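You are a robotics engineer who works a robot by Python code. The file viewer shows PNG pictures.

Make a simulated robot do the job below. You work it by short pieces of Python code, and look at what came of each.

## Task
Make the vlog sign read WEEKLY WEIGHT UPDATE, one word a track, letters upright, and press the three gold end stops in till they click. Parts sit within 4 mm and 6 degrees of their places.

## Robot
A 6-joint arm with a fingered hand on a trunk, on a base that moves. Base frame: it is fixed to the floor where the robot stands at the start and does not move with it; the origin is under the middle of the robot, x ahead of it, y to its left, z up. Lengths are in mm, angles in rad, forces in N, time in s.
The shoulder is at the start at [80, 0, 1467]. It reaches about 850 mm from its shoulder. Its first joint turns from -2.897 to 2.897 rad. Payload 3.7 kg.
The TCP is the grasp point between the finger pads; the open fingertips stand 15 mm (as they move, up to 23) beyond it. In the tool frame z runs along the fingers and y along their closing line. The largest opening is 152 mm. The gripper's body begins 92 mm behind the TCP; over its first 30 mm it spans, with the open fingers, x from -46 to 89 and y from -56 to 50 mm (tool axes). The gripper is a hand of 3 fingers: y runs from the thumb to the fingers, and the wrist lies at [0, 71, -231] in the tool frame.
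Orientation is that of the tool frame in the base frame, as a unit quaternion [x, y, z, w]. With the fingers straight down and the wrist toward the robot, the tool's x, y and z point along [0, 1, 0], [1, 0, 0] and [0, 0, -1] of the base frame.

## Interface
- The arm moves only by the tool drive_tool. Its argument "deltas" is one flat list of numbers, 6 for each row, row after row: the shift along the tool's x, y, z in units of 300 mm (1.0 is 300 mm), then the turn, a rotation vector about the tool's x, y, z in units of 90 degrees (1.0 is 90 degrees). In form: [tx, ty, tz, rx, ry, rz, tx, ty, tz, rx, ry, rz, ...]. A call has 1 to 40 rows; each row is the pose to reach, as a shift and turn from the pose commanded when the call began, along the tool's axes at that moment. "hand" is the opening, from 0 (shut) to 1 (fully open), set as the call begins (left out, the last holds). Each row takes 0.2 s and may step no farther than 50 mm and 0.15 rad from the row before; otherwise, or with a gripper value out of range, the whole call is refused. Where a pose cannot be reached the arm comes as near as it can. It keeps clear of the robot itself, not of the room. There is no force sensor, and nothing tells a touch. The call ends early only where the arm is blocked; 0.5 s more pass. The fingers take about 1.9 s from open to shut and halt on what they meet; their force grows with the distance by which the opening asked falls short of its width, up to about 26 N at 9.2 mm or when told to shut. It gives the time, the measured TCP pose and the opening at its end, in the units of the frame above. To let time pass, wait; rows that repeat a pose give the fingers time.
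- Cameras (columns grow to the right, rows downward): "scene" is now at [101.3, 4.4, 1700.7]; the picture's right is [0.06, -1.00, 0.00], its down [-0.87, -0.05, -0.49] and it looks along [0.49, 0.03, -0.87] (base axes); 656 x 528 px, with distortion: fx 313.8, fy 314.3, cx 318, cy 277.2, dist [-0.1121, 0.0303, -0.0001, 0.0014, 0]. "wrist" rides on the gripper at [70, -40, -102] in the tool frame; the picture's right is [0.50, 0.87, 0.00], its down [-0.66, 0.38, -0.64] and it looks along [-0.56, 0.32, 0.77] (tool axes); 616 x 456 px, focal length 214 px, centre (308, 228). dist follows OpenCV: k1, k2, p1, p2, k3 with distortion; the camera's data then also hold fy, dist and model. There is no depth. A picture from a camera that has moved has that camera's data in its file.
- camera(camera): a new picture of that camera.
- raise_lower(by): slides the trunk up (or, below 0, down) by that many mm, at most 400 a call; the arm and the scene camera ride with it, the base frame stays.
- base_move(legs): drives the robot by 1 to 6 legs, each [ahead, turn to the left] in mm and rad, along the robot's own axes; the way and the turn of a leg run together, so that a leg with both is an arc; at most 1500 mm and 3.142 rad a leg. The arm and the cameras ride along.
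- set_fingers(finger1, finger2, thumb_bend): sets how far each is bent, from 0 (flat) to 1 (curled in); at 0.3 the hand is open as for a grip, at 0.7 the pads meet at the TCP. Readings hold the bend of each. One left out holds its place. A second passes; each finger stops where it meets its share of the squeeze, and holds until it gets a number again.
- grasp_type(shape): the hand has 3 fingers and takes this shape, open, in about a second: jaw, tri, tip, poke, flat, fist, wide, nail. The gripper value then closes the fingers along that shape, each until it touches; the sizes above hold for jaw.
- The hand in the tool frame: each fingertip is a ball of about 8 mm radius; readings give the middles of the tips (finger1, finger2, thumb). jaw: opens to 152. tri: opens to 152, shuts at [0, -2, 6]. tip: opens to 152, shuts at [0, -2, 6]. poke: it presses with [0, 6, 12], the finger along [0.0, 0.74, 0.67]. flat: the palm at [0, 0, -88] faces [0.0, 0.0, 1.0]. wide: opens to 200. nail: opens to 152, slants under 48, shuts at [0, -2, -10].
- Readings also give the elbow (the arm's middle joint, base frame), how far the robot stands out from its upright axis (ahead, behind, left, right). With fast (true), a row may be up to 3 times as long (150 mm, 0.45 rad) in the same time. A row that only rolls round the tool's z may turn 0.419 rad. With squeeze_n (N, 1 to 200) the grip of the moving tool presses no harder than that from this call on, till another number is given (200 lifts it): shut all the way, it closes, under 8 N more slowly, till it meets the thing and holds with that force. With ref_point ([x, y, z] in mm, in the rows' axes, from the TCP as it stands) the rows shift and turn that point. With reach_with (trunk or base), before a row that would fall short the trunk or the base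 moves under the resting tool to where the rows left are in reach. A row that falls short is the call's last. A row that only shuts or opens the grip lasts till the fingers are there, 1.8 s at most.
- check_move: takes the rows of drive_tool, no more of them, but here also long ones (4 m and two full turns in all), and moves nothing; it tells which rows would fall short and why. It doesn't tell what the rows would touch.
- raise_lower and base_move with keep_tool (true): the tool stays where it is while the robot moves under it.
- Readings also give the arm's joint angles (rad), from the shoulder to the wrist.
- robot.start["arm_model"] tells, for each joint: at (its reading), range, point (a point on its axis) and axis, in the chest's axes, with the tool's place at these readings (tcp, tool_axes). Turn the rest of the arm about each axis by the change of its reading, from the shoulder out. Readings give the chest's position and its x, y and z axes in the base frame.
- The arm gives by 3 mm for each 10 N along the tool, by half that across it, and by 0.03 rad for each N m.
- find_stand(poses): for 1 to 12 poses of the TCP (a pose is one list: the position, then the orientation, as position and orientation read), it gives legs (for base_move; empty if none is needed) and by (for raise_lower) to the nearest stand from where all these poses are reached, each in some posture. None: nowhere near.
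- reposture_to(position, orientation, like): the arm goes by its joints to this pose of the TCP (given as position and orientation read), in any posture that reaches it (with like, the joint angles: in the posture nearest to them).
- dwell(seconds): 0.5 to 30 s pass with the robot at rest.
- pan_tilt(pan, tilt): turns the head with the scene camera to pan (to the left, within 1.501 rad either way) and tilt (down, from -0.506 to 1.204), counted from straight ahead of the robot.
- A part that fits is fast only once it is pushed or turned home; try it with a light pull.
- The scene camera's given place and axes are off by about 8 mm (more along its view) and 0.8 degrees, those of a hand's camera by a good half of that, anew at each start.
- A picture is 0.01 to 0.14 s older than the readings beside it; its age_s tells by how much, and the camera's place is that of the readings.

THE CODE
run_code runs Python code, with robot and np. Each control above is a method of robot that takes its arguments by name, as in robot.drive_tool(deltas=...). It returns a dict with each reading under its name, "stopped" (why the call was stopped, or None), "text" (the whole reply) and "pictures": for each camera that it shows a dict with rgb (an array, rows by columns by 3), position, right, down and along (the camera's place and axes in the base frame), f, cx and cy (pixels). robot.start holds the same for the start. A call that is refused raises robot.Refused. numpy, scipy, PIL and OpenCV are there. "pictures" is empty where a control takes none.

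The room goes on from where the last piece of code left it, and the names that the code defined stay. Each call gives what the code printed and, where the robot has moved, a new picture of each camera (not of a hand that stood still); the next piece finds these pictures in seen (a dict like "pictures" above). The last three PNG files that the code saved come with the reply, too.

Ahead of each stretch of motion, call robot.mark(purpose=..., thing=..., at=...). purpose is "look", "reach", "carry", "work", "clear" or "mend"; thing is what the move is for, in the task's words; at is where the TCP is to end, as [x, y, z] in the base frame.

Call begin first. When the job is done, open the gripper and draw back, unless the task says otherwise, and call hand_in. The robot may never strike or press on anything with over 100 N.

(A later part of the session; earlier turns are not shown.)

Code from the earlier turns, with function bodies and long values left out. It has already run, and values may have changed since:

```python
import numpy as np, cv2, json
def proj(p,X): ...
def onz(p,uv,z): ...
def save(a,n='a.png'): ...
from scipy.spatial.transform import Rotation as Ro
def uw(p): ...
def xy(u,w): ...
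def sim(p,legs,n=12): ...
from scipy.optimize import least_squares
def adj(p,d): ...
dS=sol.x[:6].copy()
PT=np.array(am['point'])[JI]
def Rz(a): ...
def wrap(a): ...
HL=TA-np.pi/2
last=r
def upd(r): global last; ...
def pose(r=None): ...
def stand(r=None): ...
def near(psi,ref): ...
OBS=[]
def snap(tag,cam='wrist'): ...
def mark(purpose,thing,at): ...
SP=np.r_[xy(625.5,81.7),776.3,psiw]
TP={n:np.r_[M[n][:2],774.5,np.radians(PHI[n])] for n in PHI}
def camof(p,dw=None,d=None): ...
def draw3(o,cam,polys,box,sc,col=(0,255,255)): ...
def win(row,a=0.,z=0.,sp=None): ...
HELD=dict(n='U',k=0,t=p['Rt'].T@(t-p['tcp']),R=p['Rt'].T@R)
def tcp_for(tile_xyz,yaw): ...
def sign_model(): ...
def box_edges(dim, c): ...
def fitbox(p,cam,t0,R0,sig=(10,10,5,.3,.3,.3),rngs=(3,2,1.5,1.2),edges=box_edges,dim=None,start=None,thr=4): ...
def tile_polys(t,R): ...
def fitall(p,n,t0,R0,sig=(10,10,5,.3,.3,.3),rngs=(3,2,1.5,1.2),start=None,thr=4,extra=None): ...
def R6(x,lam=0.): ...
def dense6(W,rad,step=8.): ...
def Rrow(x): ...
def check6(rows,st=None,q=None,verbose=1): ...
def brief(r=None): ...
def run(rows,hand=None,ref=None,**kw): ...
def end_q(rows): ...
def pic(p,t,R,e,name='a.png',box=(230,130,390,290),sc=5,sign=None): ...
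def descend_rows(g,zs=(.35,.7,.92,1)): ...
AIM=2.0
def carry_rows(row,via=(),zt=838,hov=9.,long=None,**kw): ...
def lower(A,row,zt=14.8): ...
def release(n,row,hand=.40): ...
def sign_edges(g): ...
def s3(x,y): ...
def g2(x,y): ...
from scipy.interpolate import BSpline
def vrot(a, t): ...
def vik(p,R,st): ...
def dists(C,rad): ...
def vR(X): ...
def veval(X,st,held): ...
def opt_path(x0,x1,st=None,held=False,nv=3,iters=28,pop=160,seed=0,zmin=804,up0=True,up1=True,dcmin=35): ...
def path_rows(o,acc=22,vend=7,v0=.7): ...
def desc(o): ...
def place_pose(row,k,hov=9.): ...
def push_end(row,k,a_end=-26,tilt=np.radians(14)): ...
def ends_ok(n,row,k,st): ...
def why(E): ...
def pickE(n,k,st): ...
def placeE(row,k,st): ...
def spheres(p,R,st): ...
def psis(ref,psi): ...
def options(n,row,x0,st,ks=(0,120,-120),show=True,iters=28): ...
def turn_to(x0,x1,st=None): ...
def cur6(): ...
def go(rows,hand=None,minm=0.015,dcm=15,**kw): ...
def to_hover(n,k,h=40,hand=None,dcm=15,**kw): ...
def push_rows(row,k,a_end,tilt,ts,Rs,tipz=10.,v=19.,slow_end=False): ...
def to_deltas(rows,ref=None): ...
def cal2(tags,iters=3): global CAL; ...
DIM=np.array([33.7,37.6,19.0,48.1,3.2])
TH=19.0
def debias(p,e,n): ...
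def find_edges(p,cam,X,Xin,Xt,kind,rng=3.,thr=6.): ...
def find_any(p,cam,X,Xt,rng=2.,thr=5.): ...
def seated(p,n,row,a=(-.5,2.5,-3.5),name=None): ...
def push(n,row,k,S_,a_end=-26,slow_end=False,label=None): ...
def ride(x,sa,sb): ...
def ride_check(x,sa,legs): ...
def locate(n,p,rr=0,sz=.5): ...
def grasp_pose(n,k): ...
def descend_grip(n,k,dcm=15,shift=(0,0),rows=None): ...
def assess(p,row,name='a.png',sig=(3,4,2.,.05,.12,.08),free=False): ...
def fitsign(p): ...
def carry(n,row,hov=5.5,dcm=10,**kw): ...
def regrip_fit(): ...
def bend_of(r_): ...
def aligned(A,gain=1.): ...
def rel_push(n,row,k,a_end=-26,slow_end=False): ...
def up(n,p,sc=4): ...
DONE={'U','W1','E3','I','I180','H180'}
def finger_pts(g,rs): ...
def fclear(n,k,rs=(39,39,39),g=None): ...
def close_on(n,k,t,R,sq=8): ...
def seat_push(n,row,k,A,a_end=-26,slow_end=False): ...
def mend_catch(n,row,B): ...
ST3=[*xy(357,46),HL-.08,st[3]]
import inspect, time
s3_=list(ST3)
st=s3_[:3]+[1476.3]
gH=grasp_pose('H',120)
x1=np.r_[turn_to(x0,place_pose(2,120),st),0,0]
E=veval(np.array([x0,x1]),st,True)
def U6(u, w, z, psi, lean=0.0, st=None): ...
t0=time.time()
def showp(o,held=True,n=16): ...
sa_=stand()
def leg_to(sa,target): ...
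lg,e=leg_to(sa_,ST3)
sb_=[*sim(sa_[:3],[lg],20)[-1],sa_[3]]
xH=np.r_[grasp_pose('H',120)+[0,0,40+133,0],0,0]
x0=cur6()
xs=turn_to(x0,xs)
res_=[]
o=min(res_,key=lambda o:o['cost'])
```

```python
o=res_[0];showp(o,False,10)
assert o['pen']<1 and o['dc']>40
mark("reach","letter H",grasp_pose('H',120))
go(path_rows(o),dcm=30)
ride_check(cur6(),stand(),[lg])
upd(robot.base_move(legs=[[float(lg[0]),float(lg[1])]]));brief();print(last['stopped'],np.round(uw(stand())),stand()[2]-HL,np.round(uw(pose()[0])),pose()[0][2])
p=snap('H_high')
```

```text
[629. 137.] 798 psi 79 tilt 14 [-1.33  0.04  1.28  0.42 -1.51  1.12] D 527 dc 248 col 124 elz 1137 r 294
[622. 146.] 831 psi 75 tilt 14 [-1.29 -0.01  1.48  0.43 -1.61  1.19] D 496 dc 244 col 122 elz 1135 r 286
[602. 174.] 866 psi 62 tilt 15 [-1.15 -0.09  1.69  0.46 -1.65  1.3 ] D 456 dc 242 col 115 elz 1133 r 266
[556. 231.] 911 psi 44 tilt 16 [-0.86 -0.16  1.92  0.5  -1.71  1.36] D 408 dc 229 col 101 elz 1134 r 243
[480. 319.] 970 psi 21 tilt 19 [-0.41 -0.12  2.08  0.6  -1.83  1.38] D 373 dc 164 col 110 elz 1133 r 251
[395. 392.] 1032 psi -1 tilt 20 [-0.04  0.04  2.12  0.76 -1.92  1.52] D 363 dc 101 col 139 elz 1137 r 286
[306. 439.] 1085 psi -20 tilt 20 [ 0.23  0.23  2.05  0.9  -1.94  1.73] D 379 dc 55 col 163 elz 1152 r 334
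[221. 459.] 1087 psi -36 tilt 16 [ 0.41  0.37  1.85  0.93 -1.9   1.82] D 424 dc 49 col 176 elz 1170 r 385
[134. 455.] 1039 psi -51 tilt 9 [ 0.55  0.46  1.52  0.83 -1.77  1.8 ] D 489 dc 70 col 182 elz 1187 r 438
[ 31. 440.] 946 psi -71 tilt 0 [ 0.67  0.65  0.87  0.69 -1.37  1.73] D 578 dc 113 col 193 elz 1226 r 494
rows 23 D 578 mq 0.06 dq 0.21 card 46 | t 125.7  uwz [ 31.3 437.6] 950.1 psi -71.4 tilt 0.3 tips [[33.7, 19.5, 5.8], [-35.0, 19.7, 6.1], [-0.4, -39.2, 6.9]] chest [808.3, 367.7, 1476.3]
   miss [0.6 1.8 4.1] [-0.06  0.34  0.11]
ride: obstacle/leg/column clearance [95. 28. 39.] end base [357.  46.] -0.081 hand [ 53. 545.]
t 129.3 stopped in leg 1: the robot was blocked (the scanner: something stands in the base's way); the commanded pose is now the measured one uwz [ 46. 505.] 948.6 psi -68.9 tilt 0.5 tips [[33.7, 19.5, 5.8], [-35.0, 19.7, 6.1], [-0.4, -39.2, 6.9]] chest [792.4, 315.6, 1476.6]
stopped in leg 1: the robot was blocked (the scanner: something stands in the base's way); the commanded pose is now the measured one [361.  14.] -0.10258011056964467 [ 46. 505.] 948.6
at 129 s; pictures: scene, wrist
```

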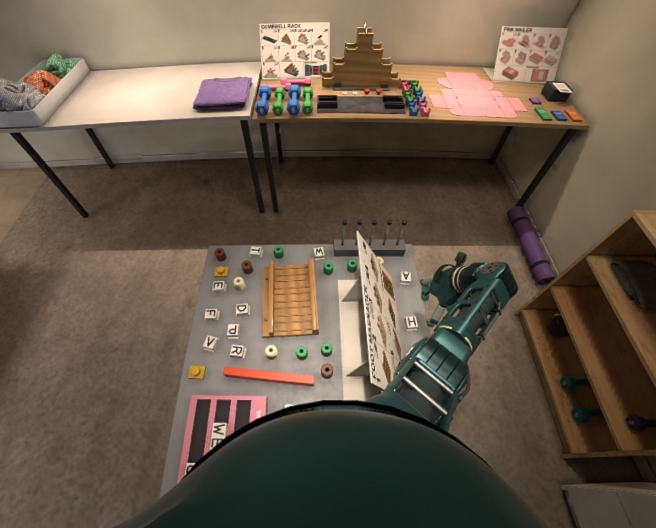

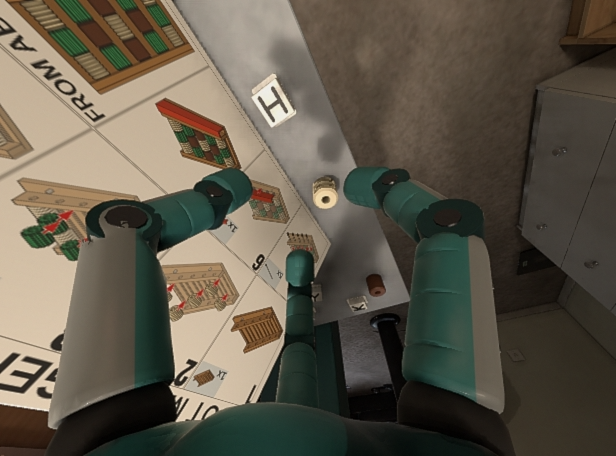

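```python
print(last['text'])
st0=stand();TP['H180']=np.r_[TP['H'][:3],TP['H'][3]-np.pi]
for n,k in (('H',120),('H180',-120),('H',-120),('H180',120),('H',0),('H180',0)):
    for z in (1260,1280,1300,1320,1340,1360):
        st=st0[:3]+[z];E=pickE(n,k,st);g=np.r_[grasp_pose(n,k),0,0];C,rad,D,q=spheres(g[:3],R6(g),st)
        if D<615: print(n,k,z,'D %.0f'%D,np.round(E['q'],2).tolist(),'mq',E['mq'].round(2),'dc',E['dc'].round(),'arm',round(dists(C[17:],rad[17:])),'hand',round(dists(C[12:17],rad[12:17])))
p=OBS[-1];save(cv2.resize(p['rgb'][270:420,290:450],None,fx=5,fy=5,interpolation=cv2.INTER_CUBIC)**1,'a.png')
```

```text
time: 129.3
position: [391.4, -108.8, 948.6]
orientation: [-0.183, 0.983, 0.0, -0.004]
grip_width: 60.9
shape: jaw
bend: [0.54, 0.54, 0.54]
fingertips: [[33.7, 19.5, 5.8], [-35.0, 19.7, 6.1], [-0.4, -39.2, 6.9]]
joint angles: [0.672, 0.635, 0.0, 0.908, 0.684, -1.391, 1.735]
elbow: [580.0, 104.8, 1219.8]
trunk travel left (down, up): [-837.0, 3.0]
robot x, y, heading: [789.4, 314.5, -1.861]
stands out: [624.0, 268.0, 304.0, 367.0]
chest position: [792.4, 315.6, 1476.6]
chest axes: [[-0.2853, -0.9584, 0.0001], [0.9584, -0.2853, 0.0001], [-0.0001, 0.0001, 1.0]]
head pan, tilt: [0.098, 1.0]
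stopped in leg 1: the robot was blocked (the scanner: something stands in the base's way); the commanded pose is now the measured one
H 120 1260 D 579 [[0.61, 0.74, 0.85, 0.68, -1.41, 1.81], [0.61, 0.74, 1.0, 0.67, -1.52, 1.9]] mq [0.6  0.48] dc [-0. -2.] arm 0 hand 47
H 120 1280 D 588 [[0.61, 0.76, 0.74, 0.69, -1.33, 1.75], [0.61, 0.74, 0.93, 0.67, -1.46, 1.85]] mq [0.67 0.54] dc [13.  8.] arm 13 hand 47
H 120 1300 D 598 [[0.61, 0.8, 0.58, 0.71, -1.24, 1.67], [0.61, 0.75, 0.84, 0.68, -1.4, 1.8]] mq [0.76 0.61] dc [13. 21.] arm 36 hand 47
H 120 1320 D 608 [[0.61, 0.92, 0.25, 0.77, -1.08, 1.51], [0.61, 0.76, 0.72, 0.69, -1.32, 1.74]] mq [0.93 0.68] dc [13. 32.] arm 86 hand 47
H180 -120 1260 D 532 [[0.48, 0.53, 1.25, 0.08, -1.09, 3.02], [0.48, 0.55, 1.37, 0.07, -1.22, 3.03]] mq [-0.02 -0.03] dc [-44. -38.] arm -44 hand 36
H180 -120 1280 D 542 [[0.48, 0.53, 1.18, 0.08, -1.01, 3.02], [0.48, 0.54, 1.31, 0.07, -1.15, 3.03]] mq [-0.02 -0.03] dc [-37. -32.] arm -37 hand 36
H180 -120 1300 D 552 [[0.48, 0.53, 1.1, 0.08, -0.94, 3.01], [0.48, 0.53, 1.25, 0.08, -1.08, 3.02]] mq [-0.01 -0.02] dc [-28. -25.] arm -28 hand 36
H180 -120 1320 D 563 [[0.48, 0.54, 1.01, 0.09, -0.85, 3.0], [0.48, 0.53, 1.17, 0.08, -1.01, 3.02]] mq [ 0.   -0.01] dc [-18. -17.] arm -18 hand 36
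H180 -120 1340 D 575 [[0.48, 0.56, 0.9, 0.1, -0.76, 2.99], [0.48, 0.53, 1.09, 0.09, -0.93, 3.01]] mq [ 0.01 -0.01] dc [-12.  -4.] arm -3 hand 36
H180 -120 1360 D 587 [[0.48, 0.59, 0.76, 0.11, -0.66, 2.97], [0.48, 0.54, 1.0, 0.09, -0.84, 3.0]] mq [0.03 0.  ] dc [-12.   5.] arm 17 hand 36
H 0 1260 D 566 [[0.37, 0.68, 0.98, -0.61, -1.31, -2.04], [0.37, 0.68, 1.12, -0.6, -1.43, -2.12]] mq [0.69 0.58] dc [-60. -59.] arm -60 hand 47
H 0 1280 D 576 [[0.37, 0.68, 0.89, -0.63, -1.25, -1.99], [0.37, 0.68, 1.05, -0.6, -1.37, -2.08]] mq [0.76 0.64] dc [-42. -44.] arm -42 hand 47
H 0 1300 D 586 [[0.37, 0.7, 0.78, -0.65, -1.17, -1.93], [0.37, 0.68, 0.97, -0.61, -1.31, -2.03]] mq [0.84 0.7 ] dc [-17. -24.] arm -17 hand 47
H 0 1320 D 596 [[0.37, 0.74, 0.62, -0.68, -1.08, -1.85], [0.37, 0.69, 0.88, -0.63, -1.24, -1.98]] mq [0.93 0.77] dc [12. -2.] arm 12 hand 47
H 0 1340 D 607 [[0.37, 0.85, 0.31, -0.77, -0.93, -1.69], [0.37, 0.71, 0.76, -0.65, -1.16, -1.92]] mq [1.   0.84] dc [13. 23.] arm 38 hand 47
at 129 s; pictures: a.png
```

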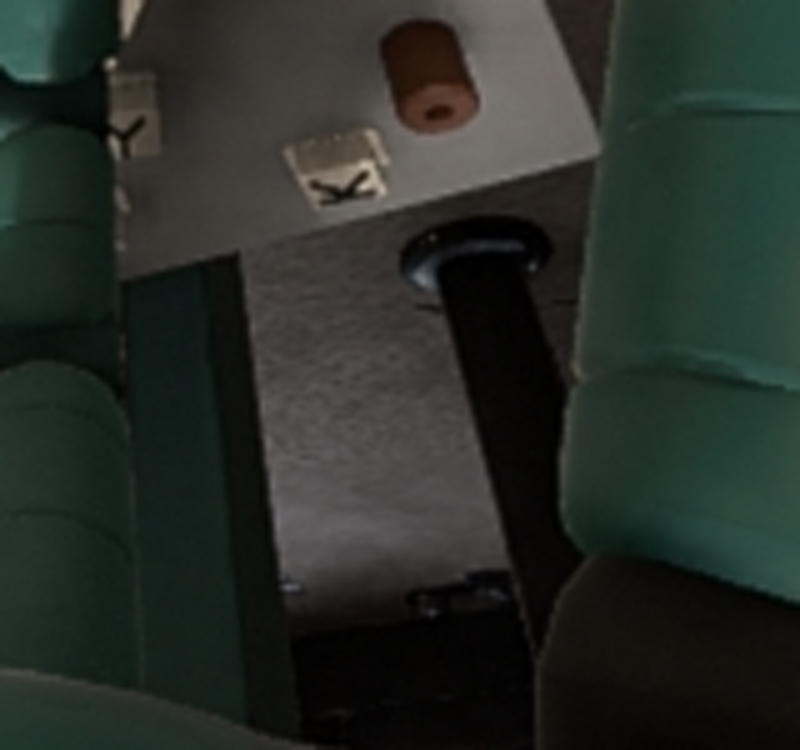

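```python
p=OBS[-1];t,R,e,info=locate('H',p,rr=8)
def P3(u,w,z): return np.r_[xy(u,w),z]
card=np.array([P3(96,299,755),P3(247,299,1018),P3(247,720,1018),P3(96,720,755)])
def drawl(p,cam,pts,sc,col=(0,255,255),o=None,closed=True):
    if o is None: o=cv2.resize(p['rgb'],None,fx=sc,fy=sc,interpolation=cv2.INTER_CUBIC)
    n=len(pts)
    for i in range(n if closed else n-1):
        X=pts[i]+(pts[(i+1)%n]-pts[i])*np.linspace(0,1,30)[:,None];ok=(X-cam['position'])@cam['along']>5
        for a in (proj(cam,X)[ok]+.5)*sc: cv2.circle(o,(int(a[0]),int(a[1])),1,col,-1)
    return o
save(drawl(p,camof(p),card,2),'a.png')
S=snap('sc','scene');cs=adj(S,dS);o=drawl(S,cs,card,3)
C,rad,D,q=spheres(*pose(),stand())
for c,r_ in zip(C[12:],rad[12:]):
    a=(proj(cs,c[None])[0]+.5)*3;cv2.circle(o,(int(a[0]),int(a[1])),int(3*314*r_/np.linalg.norm(c-cs['position'])),(255,255,0),1)
save(o[600:1400,800:1700],'b.png');pic(p,t,R,e,'c.png',box=(230,60,320,140),sc=8)
st=st0[:3]+[1303.]
for h in (0,25):
    g=np.r_[grasp_pose('H',120)+[0,0,h,0],0,0];C,rad,D,q=spheres(g[:3],R6(g),st);print(h,round(D),[round(dists(C[i:i+1],rad[i:i+1])) for i in range(len(C))])
```

```text
H uw [ 58.8 545.7] yaw 172.3 z 771.7 moved [-0.8  1. ] -0.0 58 64 0.08
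0 600 [73, 88, 109, 119, 17, 24, 32, 46, 13, 20, 27, 41, 48, 104, 112, 79, 105, 181, 122, 72, 41, 61, 79, 95, 111, 126, 129]
25 587 [80, 99, 121, 131, 29, 36, 44, 58, 26, 32, 39, 54, 58, 116, 120, 90, 120, 179, 118, 63, 27, 53, 75, 95, 115, 134, 146]
at 129 s; pictures: a.png, b.png, c.png
```

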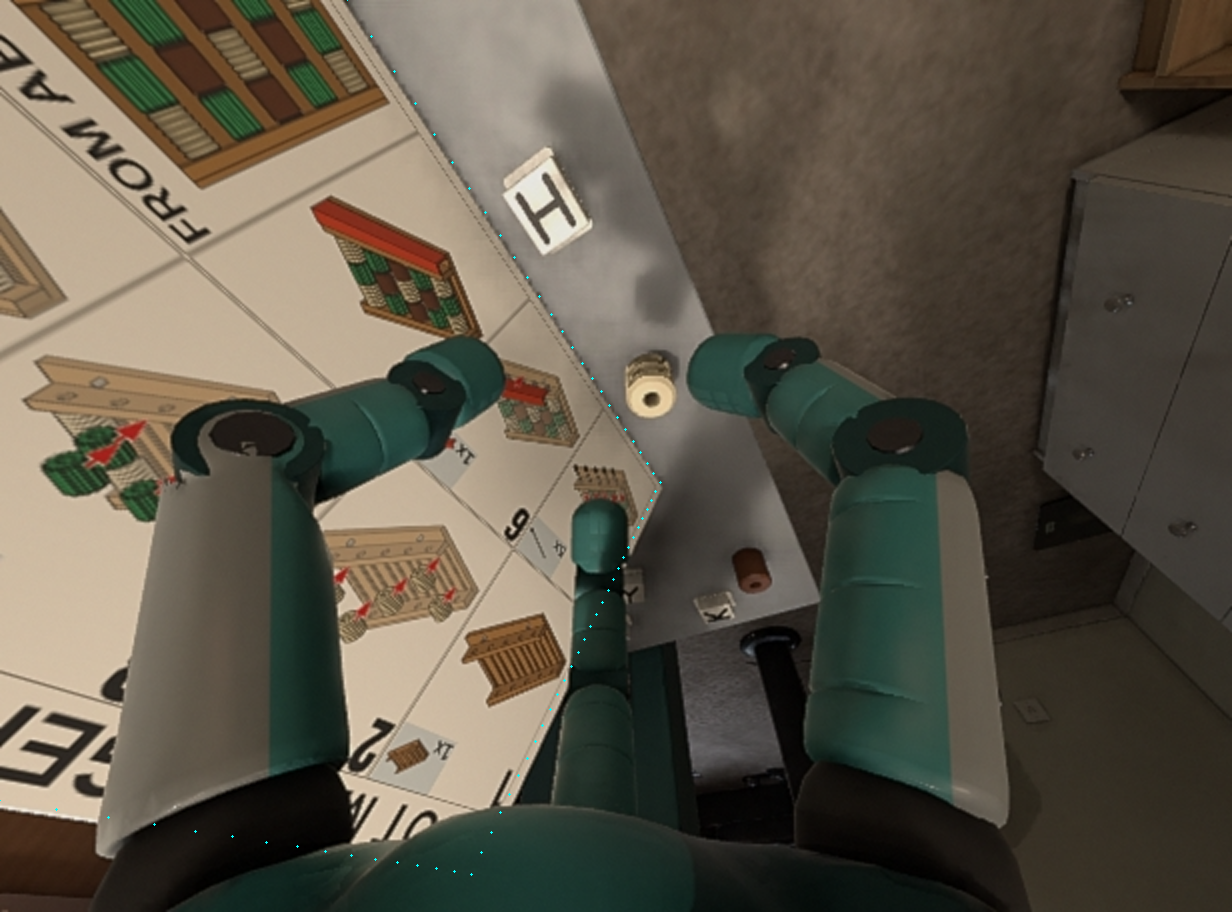

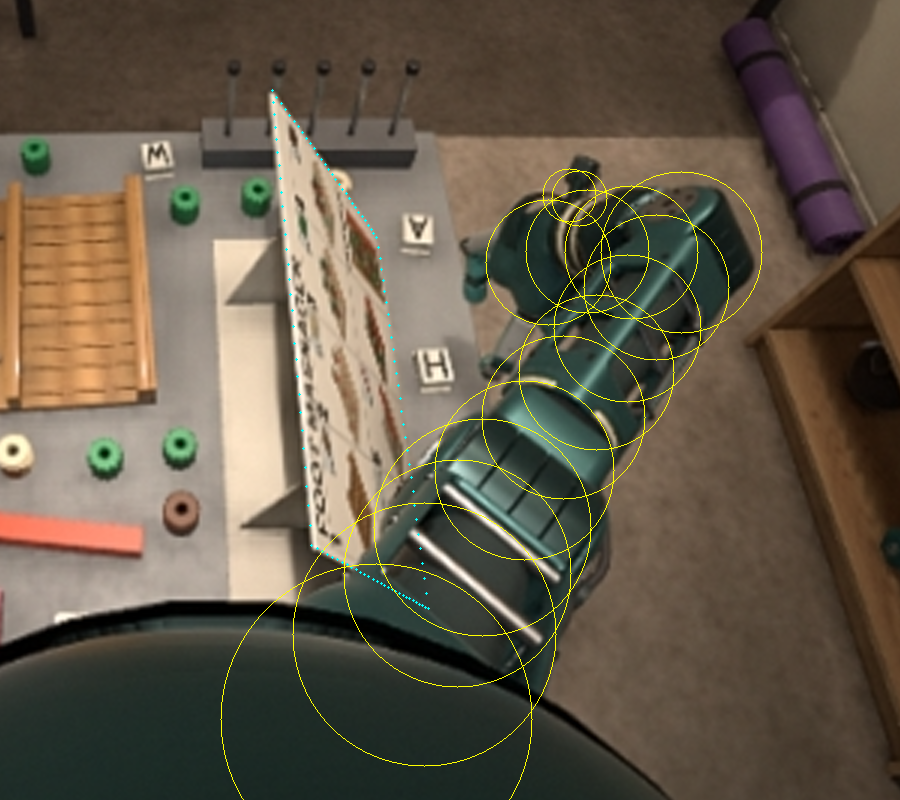

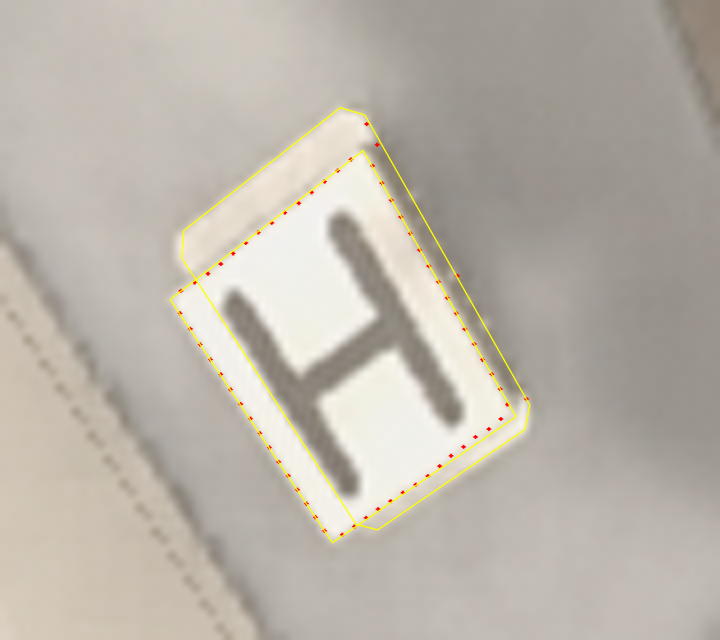

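```python
ZT=1304.;dz=stand()[3]-ZT;g=grasp_pose('H',120);x0=cur6();g1=np.r_[g+[0,0,20+dz,0],0,0];g1[3]=near(g1[3],x0[3])
rows=np.array([x0+(g1-x0)*f for f in (.3,.7,.93,1)]);rows=np.c_[rows[:,:3],Ro.from_matrix(vR(rows)).as_rotvec()]
mark("reach","letter H",g);go(rows)
x=cur6();print([round(dists(*spheres(x[:3]-[0,0,d],R6(x),stand()[:3]+[stand()[3]-d])[:2])) for d in np.linspace(0,dz,6)])
upd(robot.raise_lower(by=-float(dz)));brief();print(last['stopped'])
p=snap('H_hover');t,R,e,info=locate('H',p,rr=3);o1=pic(p,t,R,e,None);save(np.hstack([o1,cv2.resize(up('H',p),(800,800))]),'a.png')
```

```text
rows 4 D 590 mq 0.64 dq 0.08 card 102 | t 130.4  uwz [ 51.4 547.4] 966.0 psi -67.7 tilt 0.1 tips [[33.7, 19.5, 5.8], [-35.0, 19.7, 6.1], [-0.4, -39.2, 6.9]] chest [792.5, 315.6, 1476.6]
   miss [-1.1 -1.2  0.4] [ 0.11  0.02 -0.  ]
[107, 87, 76, 59, 42, 24]
t 133.1  uwz [ 50.6 547.2] 794.5 psi -67.7 tilt 0.2 tips [[33.7, 19.5, 5.8], [-35.0, 19.7, 6.1], [-0.4, -39.2, 6.9]] chest [792.3, 314.3, 1304.2]
None
   H uw [ 59.1 546.4] yaw 172.0 z 773.2 moved [ 0.1 -0.8] -0.3 60 82 0.23
at 133 s; pictures: scene, wrist, a.png
```

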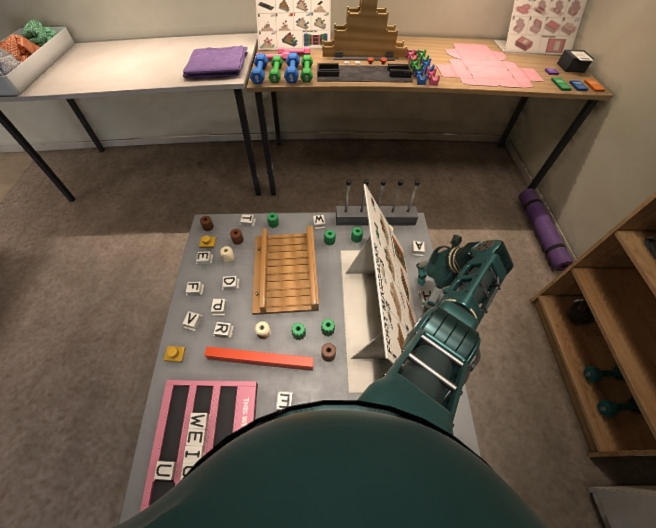

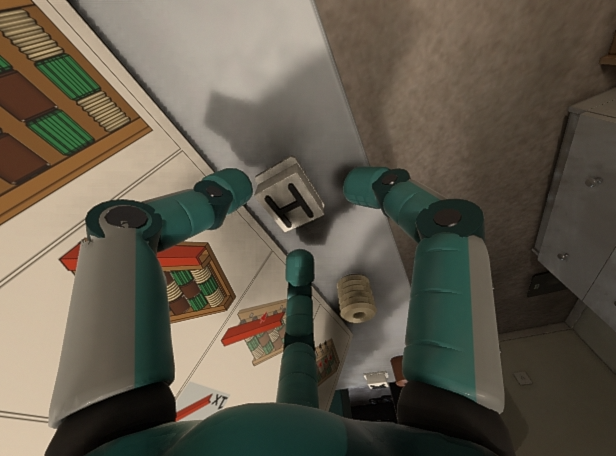

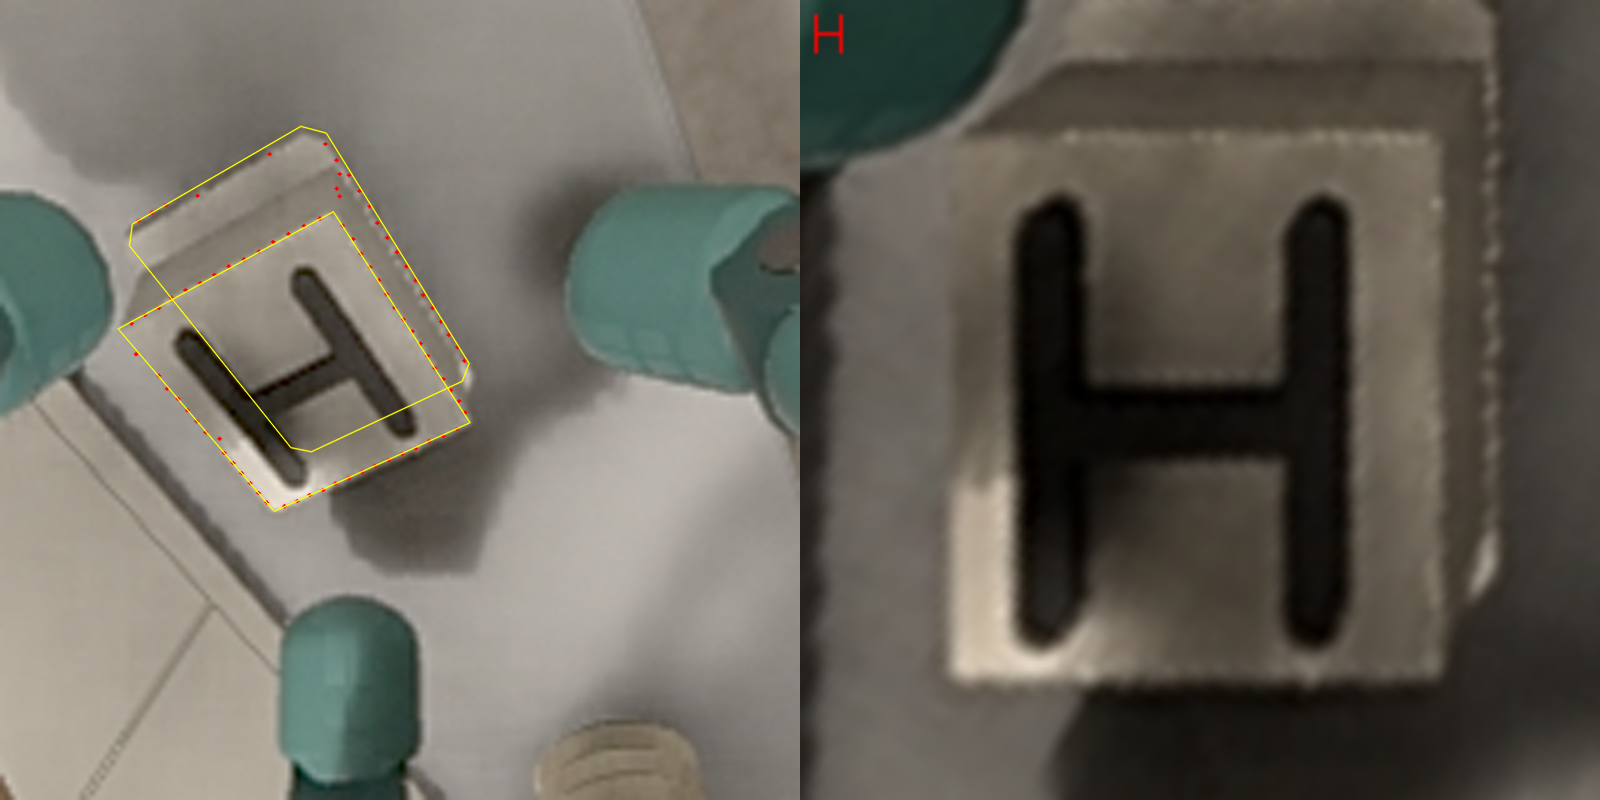

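```python
g=grasp_pose('H',120);descend_grip('H',120,dcm=10,rows=descend_rows(g,(.4,.82,1)))
```

```text
rows 3 D 599 mq 0.72 dq 0.08 card 13 | t 134.2  uwz [ 53.2 546.8] 772.7 psi -67.7 tilt 0.2 tips [[33.7, 19.5, 5.8], [-35.0, 19.7, 6.1], [-0.4, -39.2, 6.9]] chest [792.2, 314.2, 1304.2]
   miss [ 0.5 -0.3 -0.3] [0.09 0.13 0.26]
   H uw [ 58.5 547.4] yaw 172.3 z 773.1 moved [-0.8 -0.9] 0.3 62 86 0.21
   in hand: ahead 5.3 side -0.8 z -0.5 letter 63
t 135.2  uwz [ 52.9 546.7] 772.7 psi -67.7 tilt 0.1 tips [[17.6, 9.7, 4.0], [-25.4, 15.2, 5.8], [0.4, -27.3, 5.6]] chest [792.0, 314.0, 1304.1]
held [-4.09 -1.36 -0.58] ahead 4.2 moved [ 1.3 -1.9  0.1] [ 0.2 -0.6 -0.2] {'n': 111, 'inl': 94, 'of': 157, 'med': 0.11} r [20.1 29.6 27.3] rc 17.8
at 135 s; pictures: scene, wrist, a.png
```

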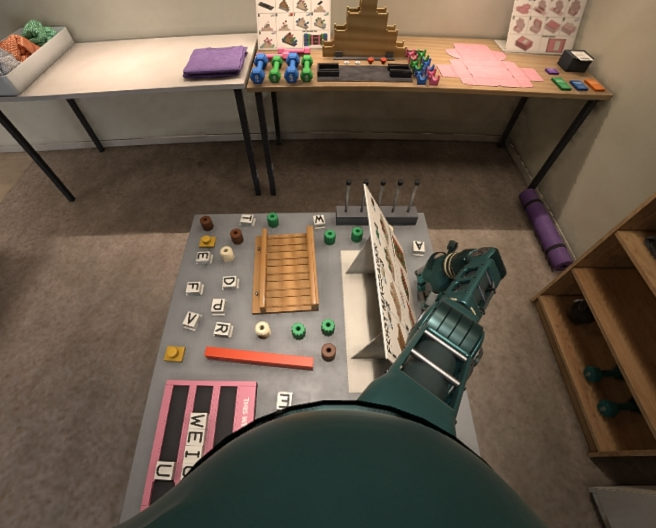

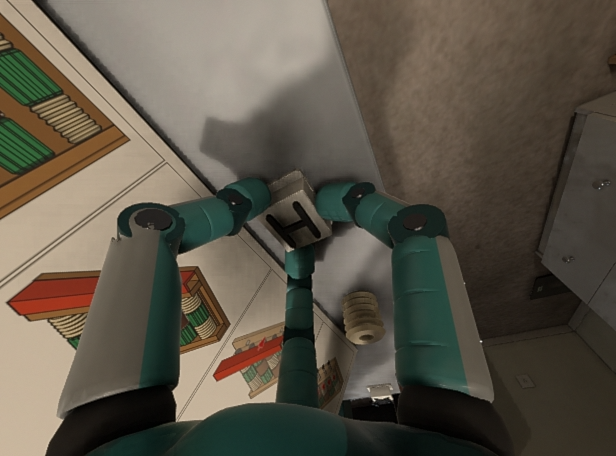

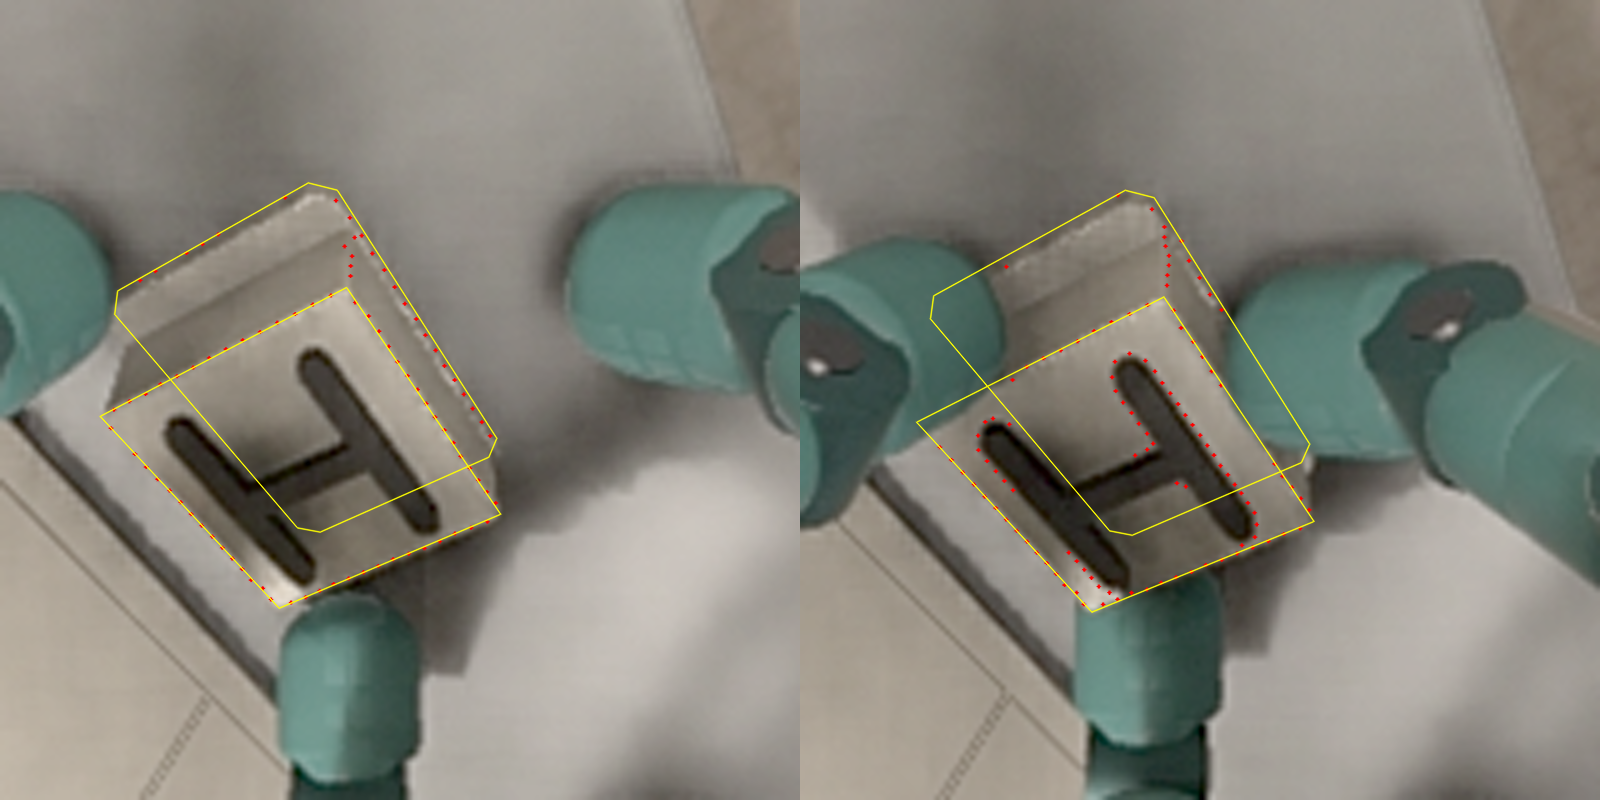

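```python
BAIM={0:-.6,120:.6,-120:0.}
def aligned(A,gain=1.):
    p0,R0=pose();Rs=A['Rs'];d=Rs@np.array([AIM-A['off'][0],BAIM[HELD['k']]-A['off'][1],0])*gain;bot=A['t']+A['R']@[0,0,-TH]
    dy=-np.radians(A['rv'][2])*(abs(A['rv'][2])>.7);dR=Rz(dy)
    if abs(A['rv'][0])>1.5: dR=Ro.from_rotvec(-Rs[:,0]*np.radians(np.clip(A['rv'][0],-3,3))).as_matrix()@dR
    return bot+d+dR@(p0-bot),Ro.from_matrix(dR@R0).as_rotvec()
def seat_push(n,row,k,A,a_end=-26,slow_end=False):
    for it in range(3):
        assert A['i2']['inl']>.4*A['i2']['of'] and np.abs(A['off'][:2]-[AIM,0]).max()<7 and np.abs(A['rv']).max()<8,'odd pose over the window'
        HELD.update(t=A['tt'],R=A['Rt'])
        if it==2 or (abs(A['off'][1]-BAIM[k])<(.6,.75)[it] and abs(A['off'][0]-AIM)<2 and abs(A['rv'][2])<2): break
        p1,rv=aligned(A,.85);p1[2]-=max(0,A['off'][2]-2.8);go(np.array([np.r_[p1,rv]]));A=assess(snap(n+'_over'),row,name=None)
    p1,rv=aligned(A,.7);z1=A['ts'][2]+max(14.5,A['tt'][2]+TH-7.0);exp=A['off'][2]-(p1[2]-z1)
    go(np.array([np.r_[p1[:2],z,rv] for z in (p1[2]-max(0,A['off'][2]-2),z1+2,z1)]))
    B=assess(snap(n+'_in'),row,name=None,free=True);save(np.hstack([A['o'],B['o']]),'b.png');print('  expected depth %.1f'%exp);HELD['B']=B
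    assert B['off'][2]<min(-1.2,exp+2.2) and abs(B['rv'][0])<3.5,'not in the window'
    DONE.add(n);return rel_push(n,row,k,a_end,slow_end)
def over(row,hov=5.5): return tcp_for(win(row,AIM,TH+hov)+Rz(SP[3])@[0,BAIM[HELD['k']],0],SP[3])
def carry(n,row,hov=5.5,dcm=10,**kw):
    x0=cur6();g=turn_to(x0,over(row,hov));o=opt_path(x0,g,held=True,**kw);print(desc(o));assert o['pen']<8
    mark("carry","letter "+n[0],g-[0,0,11,0]);go(path_rows(o,vend=6),dcm=dcm);p=snap(n+'_over');return assess(p,row,name='b.png')
mark("carry","letter H",over(2)-[0,0,11,0])
upd(robot.raise_lower(by=float(1476.5-stand()[3])));brief();print(last['stopped'])
save(regrip_fit(),'a.png')
st=stand();x0=cur6();x1=np.r_[turn_to(x0,over(2)),0,0];print(np.degrees([x0[3],x1[3]]));res_=[]
for vs,fr in (([(130,560,1040,.15),(300,560,1120,.4),(600,420,1000,.45),(760,200,850,.3)],(.08,.2,.42,.85)),([(130,560,1040,.15),(300,540,1120,.4),(550,350,980,.5),(640,130,860,.5)],(.08,.2,.45,.8))):
    init=[U6(u,w,z,x0[3]+(x1[3]-x0[3])*f,l,st) for (u,w,z,l),f in zip(vs,fr)]
    o=opt_path(x0,x1,st,held=True,nv=4,iters=60,init=init,tmax=.6,up0=False,dcmin=45);res_.append(o);print('cost %.0f'%o['cost'],desc(o))
o=min(res_,key=lambda o:o['cost']);showp(o)
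```

```text
t 137.7  uwz [ 54.1 546.6] 943.6 psi -67.7 tilt 0.1 tips [[15.5, 9.1, 6.0], [-16.0, 9.1, 6.1], [0.5, -19.0, 5.9]] chest [792.1, 314.5, 1475.1]
None
held [-7.87 -2.38  2.  ] [-0.1  5.8 -2.6] {'n': 45, 'inl': 28, 'of': 157, 'med': 0.17}
[-67.73977784 202.22797591]
cost 87 T 36 pen 19.6 card 45 col 86 mq 0.05 D 599 tilt 22
cost 76 T 38 pen 8.1 card 45 col 86 mq 0.03 D 599 tilt 34
[ 54. 547.] 944 psi -68 tilt 0 [ 0.61  0.79  0.58  0.71 -1.23  1.66] D 599 dc 91 col 207 elz 1261 r 517
[120. 555.] 1019 psi -53 tilt 6 [ 0.55  0.67  1.08  0.81 -1.65  1.76] D 555 dc 72 col 201 elz 1229 r 503
[192. 552.] 1069 psi -39 tilt 12 [ 0.48  0.58  1.39  0.96 -1.85  1.82] D 510 dc 46 col 196 elz 1209 r 471
[269. 537.] 1093 psi -28 tilt 18 [ 0.39  0.46  1.68  1.08 -1.92  1.83] D 459 dc 50 col 186 elz 1184 r 422
[347. 508.] 1094 psi -15 tilt 23 [ 0.27  0.3   1.9   1.14 -1.94  1.76] D 412 dc 91 col 171 elz 1160 r 367
[424. 463.] 1074 psi 2 tilt 26 [ 0.1   0.14  2.04  1.13 -1.97  1.58] D 381 dc 128 col 152 elz 1142 r 318
[499. 402.] 1033 psi 24 tilt 28 [-0.14 -0.02  2.09  1.02 -1.96  1.3 ] D 370 dc 152 col 130 elz 1133 r 275
[564. 332.] 983 psi 48 tilt 29 [-0.43 -0.13  2.04  0.87 -1.91  0.99] D 382 dc 170 col 106 elz 1132 r 250
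[608. 263.] 939 psi 76 tilt 30 [-0.73 -0.17  1.94  0.72 -1.87  0.69] D 405 dc 187 col 97 elz 1133 r 240
[631. 193.] 899 psi 106 tilt 33 [-1.   -0.19  1.83  0.55 -1.81  0.35] D 428 dc 199 col 97 elz 1134 r 232
[641. 134.] 868 psi 135 tilt 34 [-1.28 -0.2   1.74  0.37 -1.71  0.1 ] D 447 dc 196 col 104 elz 1134 r 226
[643.  97.] 847 psi 159 tilt 30 [-1.53 -0.16  1.66  0.17 -1.71 -0.01] D 463 dc 191 col 107 elz 1133 r 240
[638.  80.] 836 psi 178 tilt 20 [-1.71 -0.05  1.55 -0.03 -1.85 -0.12] D 484 dc 203 col 95 elz 1132 r 275
[631.  75.] 829 psi 191 tilt 9 [-1.8   0.06  1.38 -0.17 -1.96 -0.27] D 512 dc 229 col 96 elz 1137 r 311
[626.  72.] 818 psi 199 tilt 2 [-1.84  0.14  1.21 -0.24 -1.97 -0.37] D 538 dc 252 col 89 elz 1142 r 331
[625.  71.] 801 psi 202 tilt 0 [-1.86  0.19  1.06 -0.26 -1.9  -0.39] D 557 dc 266 col 86 elz 1147 r 337
at 138 s; pictures: scene, wrist, a.png
```

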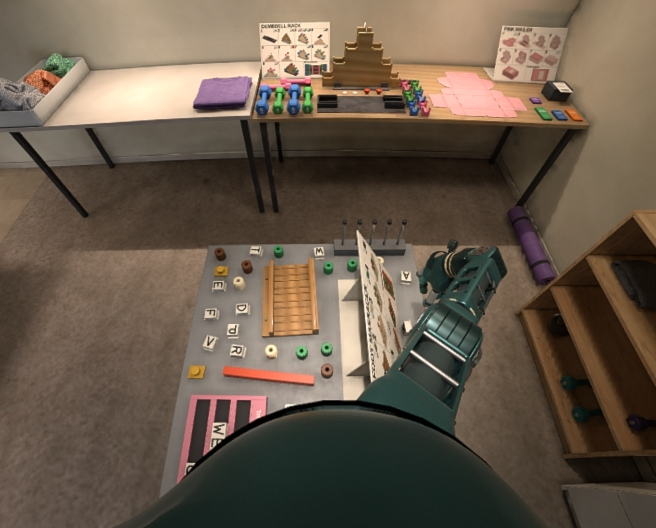

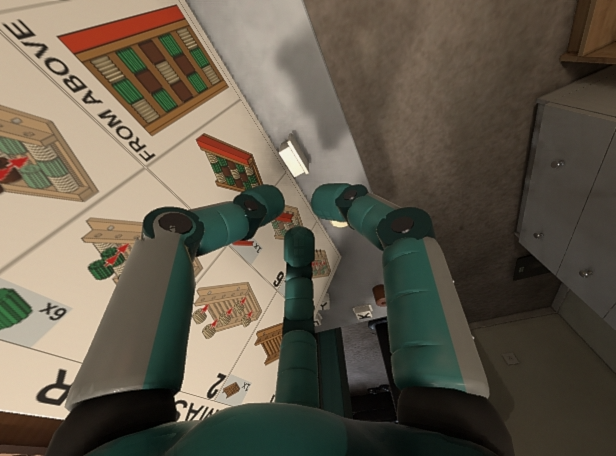

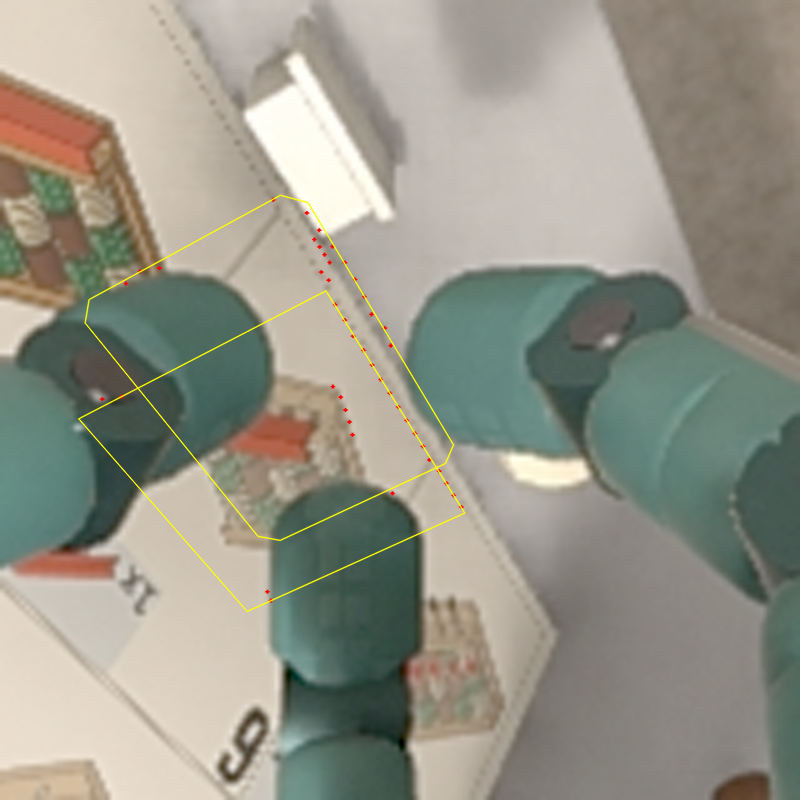

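```python
p=snap('H_fallen');cam=camof(p);S=snap('sc','scene');cs=adj(S,dS)
o=cv2.resize(p['rgb'][120:190,260:330],None,fx=12,fy=12,interpolation=cv2.INTER_CUBIC)
o2=cv2.resize(S['rgb'][305:350,385:430],None,fx=840/45,fy=840/45,interpolation=cv2.INTER_CUBIC)
save(np.hstack([o,o2]),'a.png')
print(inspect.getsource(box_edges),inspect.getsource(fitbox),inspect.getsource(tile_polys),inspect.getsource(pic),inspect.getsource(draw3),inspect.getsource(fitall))
```

```text
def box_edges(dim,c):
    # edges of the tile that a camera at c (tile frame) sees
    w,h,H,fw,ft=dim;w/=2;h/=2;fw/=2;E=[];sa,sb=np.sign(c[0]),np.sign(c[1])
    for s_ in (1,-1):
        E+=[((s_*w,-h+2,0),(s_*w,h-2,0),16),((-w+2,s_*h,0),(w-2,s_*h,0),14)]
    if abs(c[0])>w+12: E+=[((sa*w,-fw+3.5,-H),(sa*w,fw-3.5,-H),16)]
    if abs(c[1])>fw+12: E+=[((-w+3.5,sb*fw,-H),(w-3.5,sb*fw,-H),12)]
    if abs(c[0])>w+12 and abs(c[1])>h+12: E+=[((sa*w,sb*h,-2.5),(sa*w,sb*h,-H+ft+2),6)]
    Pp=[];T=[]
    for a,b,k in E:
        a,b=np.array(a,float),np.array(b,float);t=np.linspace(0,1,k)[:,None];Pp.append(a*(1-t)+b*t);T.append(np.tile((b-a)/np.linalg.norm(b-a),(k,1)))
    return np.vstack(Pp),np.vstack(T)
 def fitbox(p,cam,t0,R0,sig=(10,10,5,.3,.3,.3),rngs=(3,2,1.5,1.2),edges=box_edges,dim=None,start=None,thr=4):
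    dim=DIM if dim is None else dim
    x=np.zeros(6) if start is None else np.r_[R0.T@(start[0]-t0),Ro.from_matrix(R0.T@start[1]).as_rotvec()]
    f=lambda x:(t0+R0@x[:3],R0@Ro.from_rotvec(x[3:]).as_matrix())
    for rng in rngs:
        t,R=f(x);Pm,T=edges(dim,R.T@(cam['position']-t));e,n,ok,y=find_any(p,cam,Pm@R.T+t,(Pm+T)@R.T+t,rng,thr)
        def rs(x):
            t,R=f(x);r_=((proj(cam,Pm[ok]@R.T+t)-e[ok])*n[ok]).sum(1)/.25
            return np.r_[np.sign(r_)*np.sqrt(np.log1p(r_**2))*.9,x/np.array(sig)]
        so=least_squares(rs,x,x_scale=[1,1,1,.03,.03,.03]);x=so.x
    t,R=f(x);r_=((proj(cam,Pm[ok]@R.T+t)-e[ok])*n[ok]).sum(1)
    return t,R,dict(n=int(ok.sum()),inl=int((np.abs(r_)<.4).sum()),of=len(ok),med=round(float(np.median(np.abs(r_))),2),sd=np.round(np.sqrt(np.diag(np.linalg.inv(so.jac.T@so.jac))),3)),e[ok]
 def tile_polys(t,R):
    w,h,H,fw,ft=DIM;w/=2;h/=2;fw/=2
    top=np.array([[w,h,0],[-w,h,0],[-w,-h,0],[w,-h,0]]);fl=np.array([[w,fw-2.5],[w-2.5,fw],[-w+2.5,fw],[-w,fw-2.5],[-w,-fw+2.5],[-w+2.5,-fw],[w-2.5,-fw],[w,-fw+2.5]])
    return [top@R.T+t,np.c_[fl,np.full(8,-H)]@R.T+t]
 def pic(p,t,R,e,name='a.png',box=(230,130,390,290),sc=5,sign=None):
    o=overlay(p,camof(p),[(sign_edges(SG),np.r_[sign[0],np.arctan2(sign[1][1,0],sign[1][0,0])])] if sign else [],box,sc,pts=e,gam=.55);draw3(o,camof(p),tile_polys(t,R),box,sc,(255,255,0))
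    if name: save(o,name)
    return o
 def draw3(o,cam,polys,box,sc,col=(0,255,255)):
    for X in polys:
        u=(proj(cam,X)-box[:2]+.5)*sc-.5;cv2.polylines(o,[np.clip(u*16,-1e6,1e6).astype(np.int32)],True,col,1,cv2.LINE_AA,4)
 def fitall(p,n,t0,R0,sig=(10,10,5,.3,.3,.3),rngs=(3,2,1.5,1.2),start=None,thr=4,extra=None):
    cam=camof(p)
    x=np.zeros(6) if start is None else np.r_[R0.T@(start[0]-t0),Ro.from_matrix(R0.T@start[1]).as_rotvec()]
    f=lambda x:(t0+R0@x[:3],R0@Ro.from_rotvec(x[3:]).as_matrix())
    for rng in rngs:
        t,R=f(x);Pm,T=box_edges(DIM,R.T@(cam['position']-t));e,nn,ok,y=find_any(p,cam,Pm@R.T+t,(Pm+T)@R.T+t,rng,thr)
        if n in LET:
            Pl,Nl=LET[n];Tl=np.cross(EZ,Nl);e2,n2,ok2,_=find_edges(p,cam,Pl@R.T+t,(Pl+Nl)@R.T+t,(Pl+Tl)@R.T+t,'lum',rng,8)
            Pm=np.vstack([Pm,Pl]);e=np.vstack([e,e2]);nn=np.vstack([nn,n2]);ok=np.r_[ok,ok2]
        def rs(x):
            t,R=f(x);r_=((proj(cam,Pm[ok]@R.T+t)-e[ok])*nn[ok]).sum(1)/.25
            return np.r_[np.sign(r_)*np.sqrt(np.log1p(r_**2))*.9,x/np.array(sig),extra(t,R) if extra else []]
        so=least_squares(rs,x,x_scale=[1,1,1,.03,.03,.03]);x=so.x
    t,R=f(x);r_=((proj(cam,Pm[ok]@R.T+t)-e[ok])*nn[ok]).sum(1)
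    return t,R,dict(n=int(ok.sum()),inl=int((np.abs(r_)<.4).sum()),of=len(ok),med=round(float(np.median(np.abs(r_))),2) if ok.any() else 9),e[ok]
at 138 s; pictures: a.png
```

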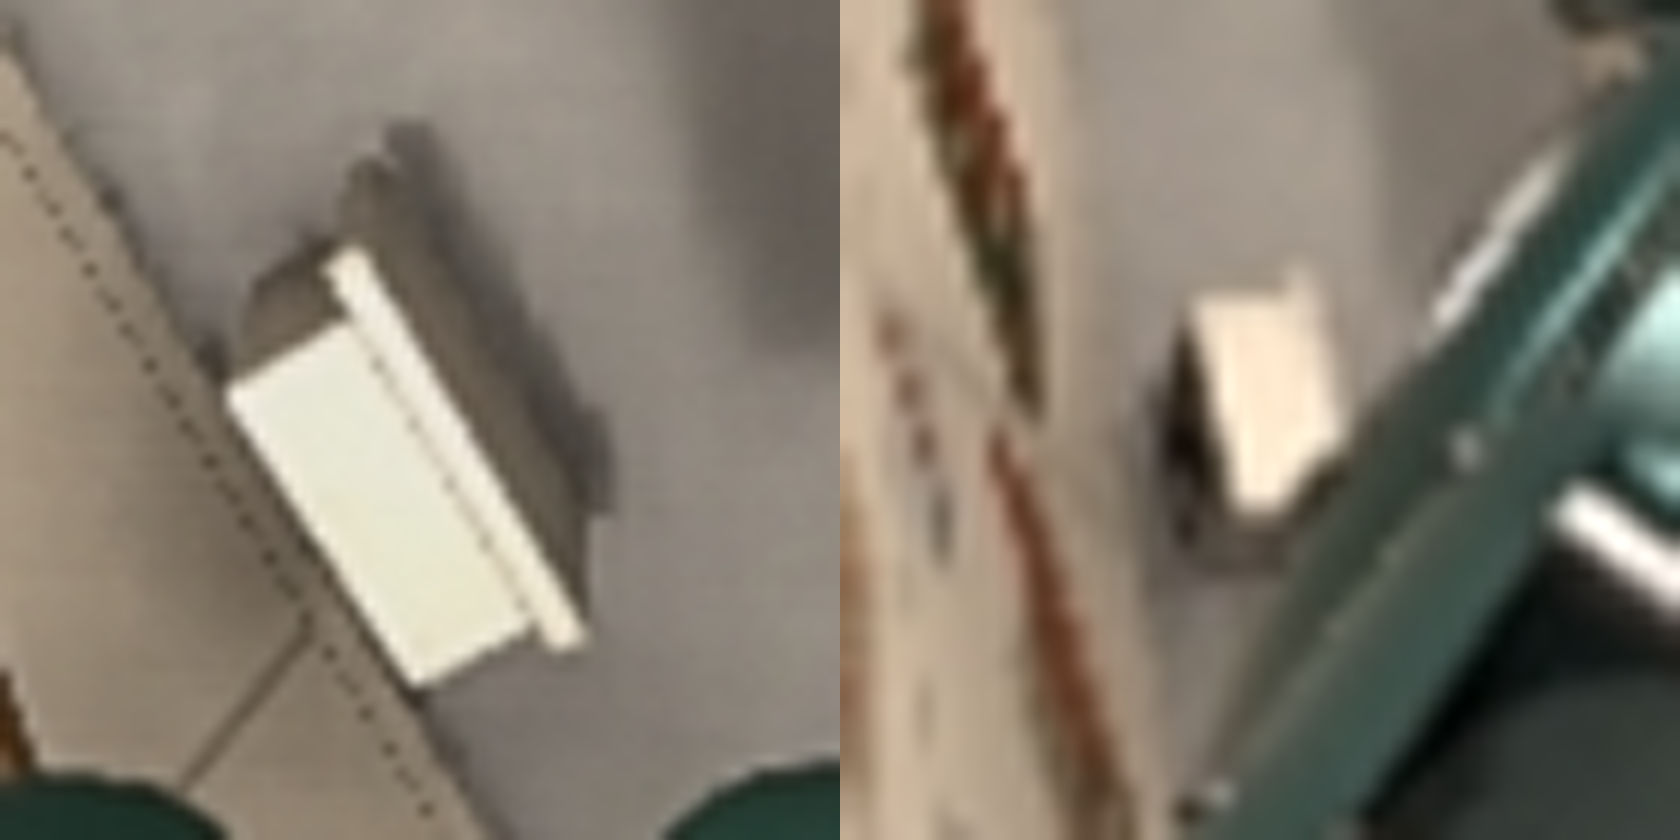

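```python
px=np.array([(228,395),(415,686),(535,625),(352,315),(355,248),(585,638)])/12+[260,120]-.5
X=np.array([onz(cam,a,787.) for a in px]);print(np.round(uw(X),1));print(np.linalg.norm(X[0]-X[1]),np.linalg.norm(X[4]-X[5]),np.linalg.norm(X[0]-X[3]),DIM)
px2=(np.array([(1192,298),(1235,514)])-[840,0])/(840/45)+[385,305]-.5
print(np.round(uw(np.array([onz(cs,a,787.) for a in px2])),1))
# card foot line
f_=np.array([(0,15),(205,335),(505,838)])/12+[260,120]-.5;print(np.round(uw(np.array([onz(cam,a,754.) for a in f_])),1))
print(np.round(uw(np.array([onz(cam,a,753.3) for a in ([314,20],[347,130],[362,165])])),1))
for ob in OBS:
    if ob['tag'].endswith('_grip'): print(ob['tag'],np.round(np.hypot(*ob['tips'][:,:2].T),1),ob['tips'][:,2])
```

```text
[[[ 86.6 540.6]]

 [[ 85.4 503.7]]

 [[ 70.3 504. ]]

 [[ 71.3 541.8]]

 [[ 67.7 547.3]]

 [[ 66.2 500.2]]]
36.93079279401514 47.14876979765912 15.331364509626237 [33.7 37.6 19.  48.1  3.2]
[[[ 88.  543. ]]

 [[ 86.3 503.8]]]
[[[ 95.9 576.1]]

 [[ 94.7 538.2]]

 [[ 94.8 465.4]]]
[[[ -4.6 627.2]]

 [[  1.7 515.6]]

 [[ -1.2 460.6]]]
U_grip [29.1 30.2 11.1] [5.9 5.2 6.1]
W1_grip [29.3 15.5 28.5] [6.  4.9 6.3]
E3_grip [19.5 29.7 28.2] [3.1 6.  6.4]
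I_grip [28.4 28.8 21.8] [5.8 6.2 5.1]
G_grip [30.9 30.5 30.9] [7.9 8.  9.5]
G_grip [29.5 28.1 15.9] [6.4 7.3 4.6]
H_grip [20.1 29.6 27.3] [4.  5.8 5.6]
at 138 s; pictures: none, as the robot has not moved
```

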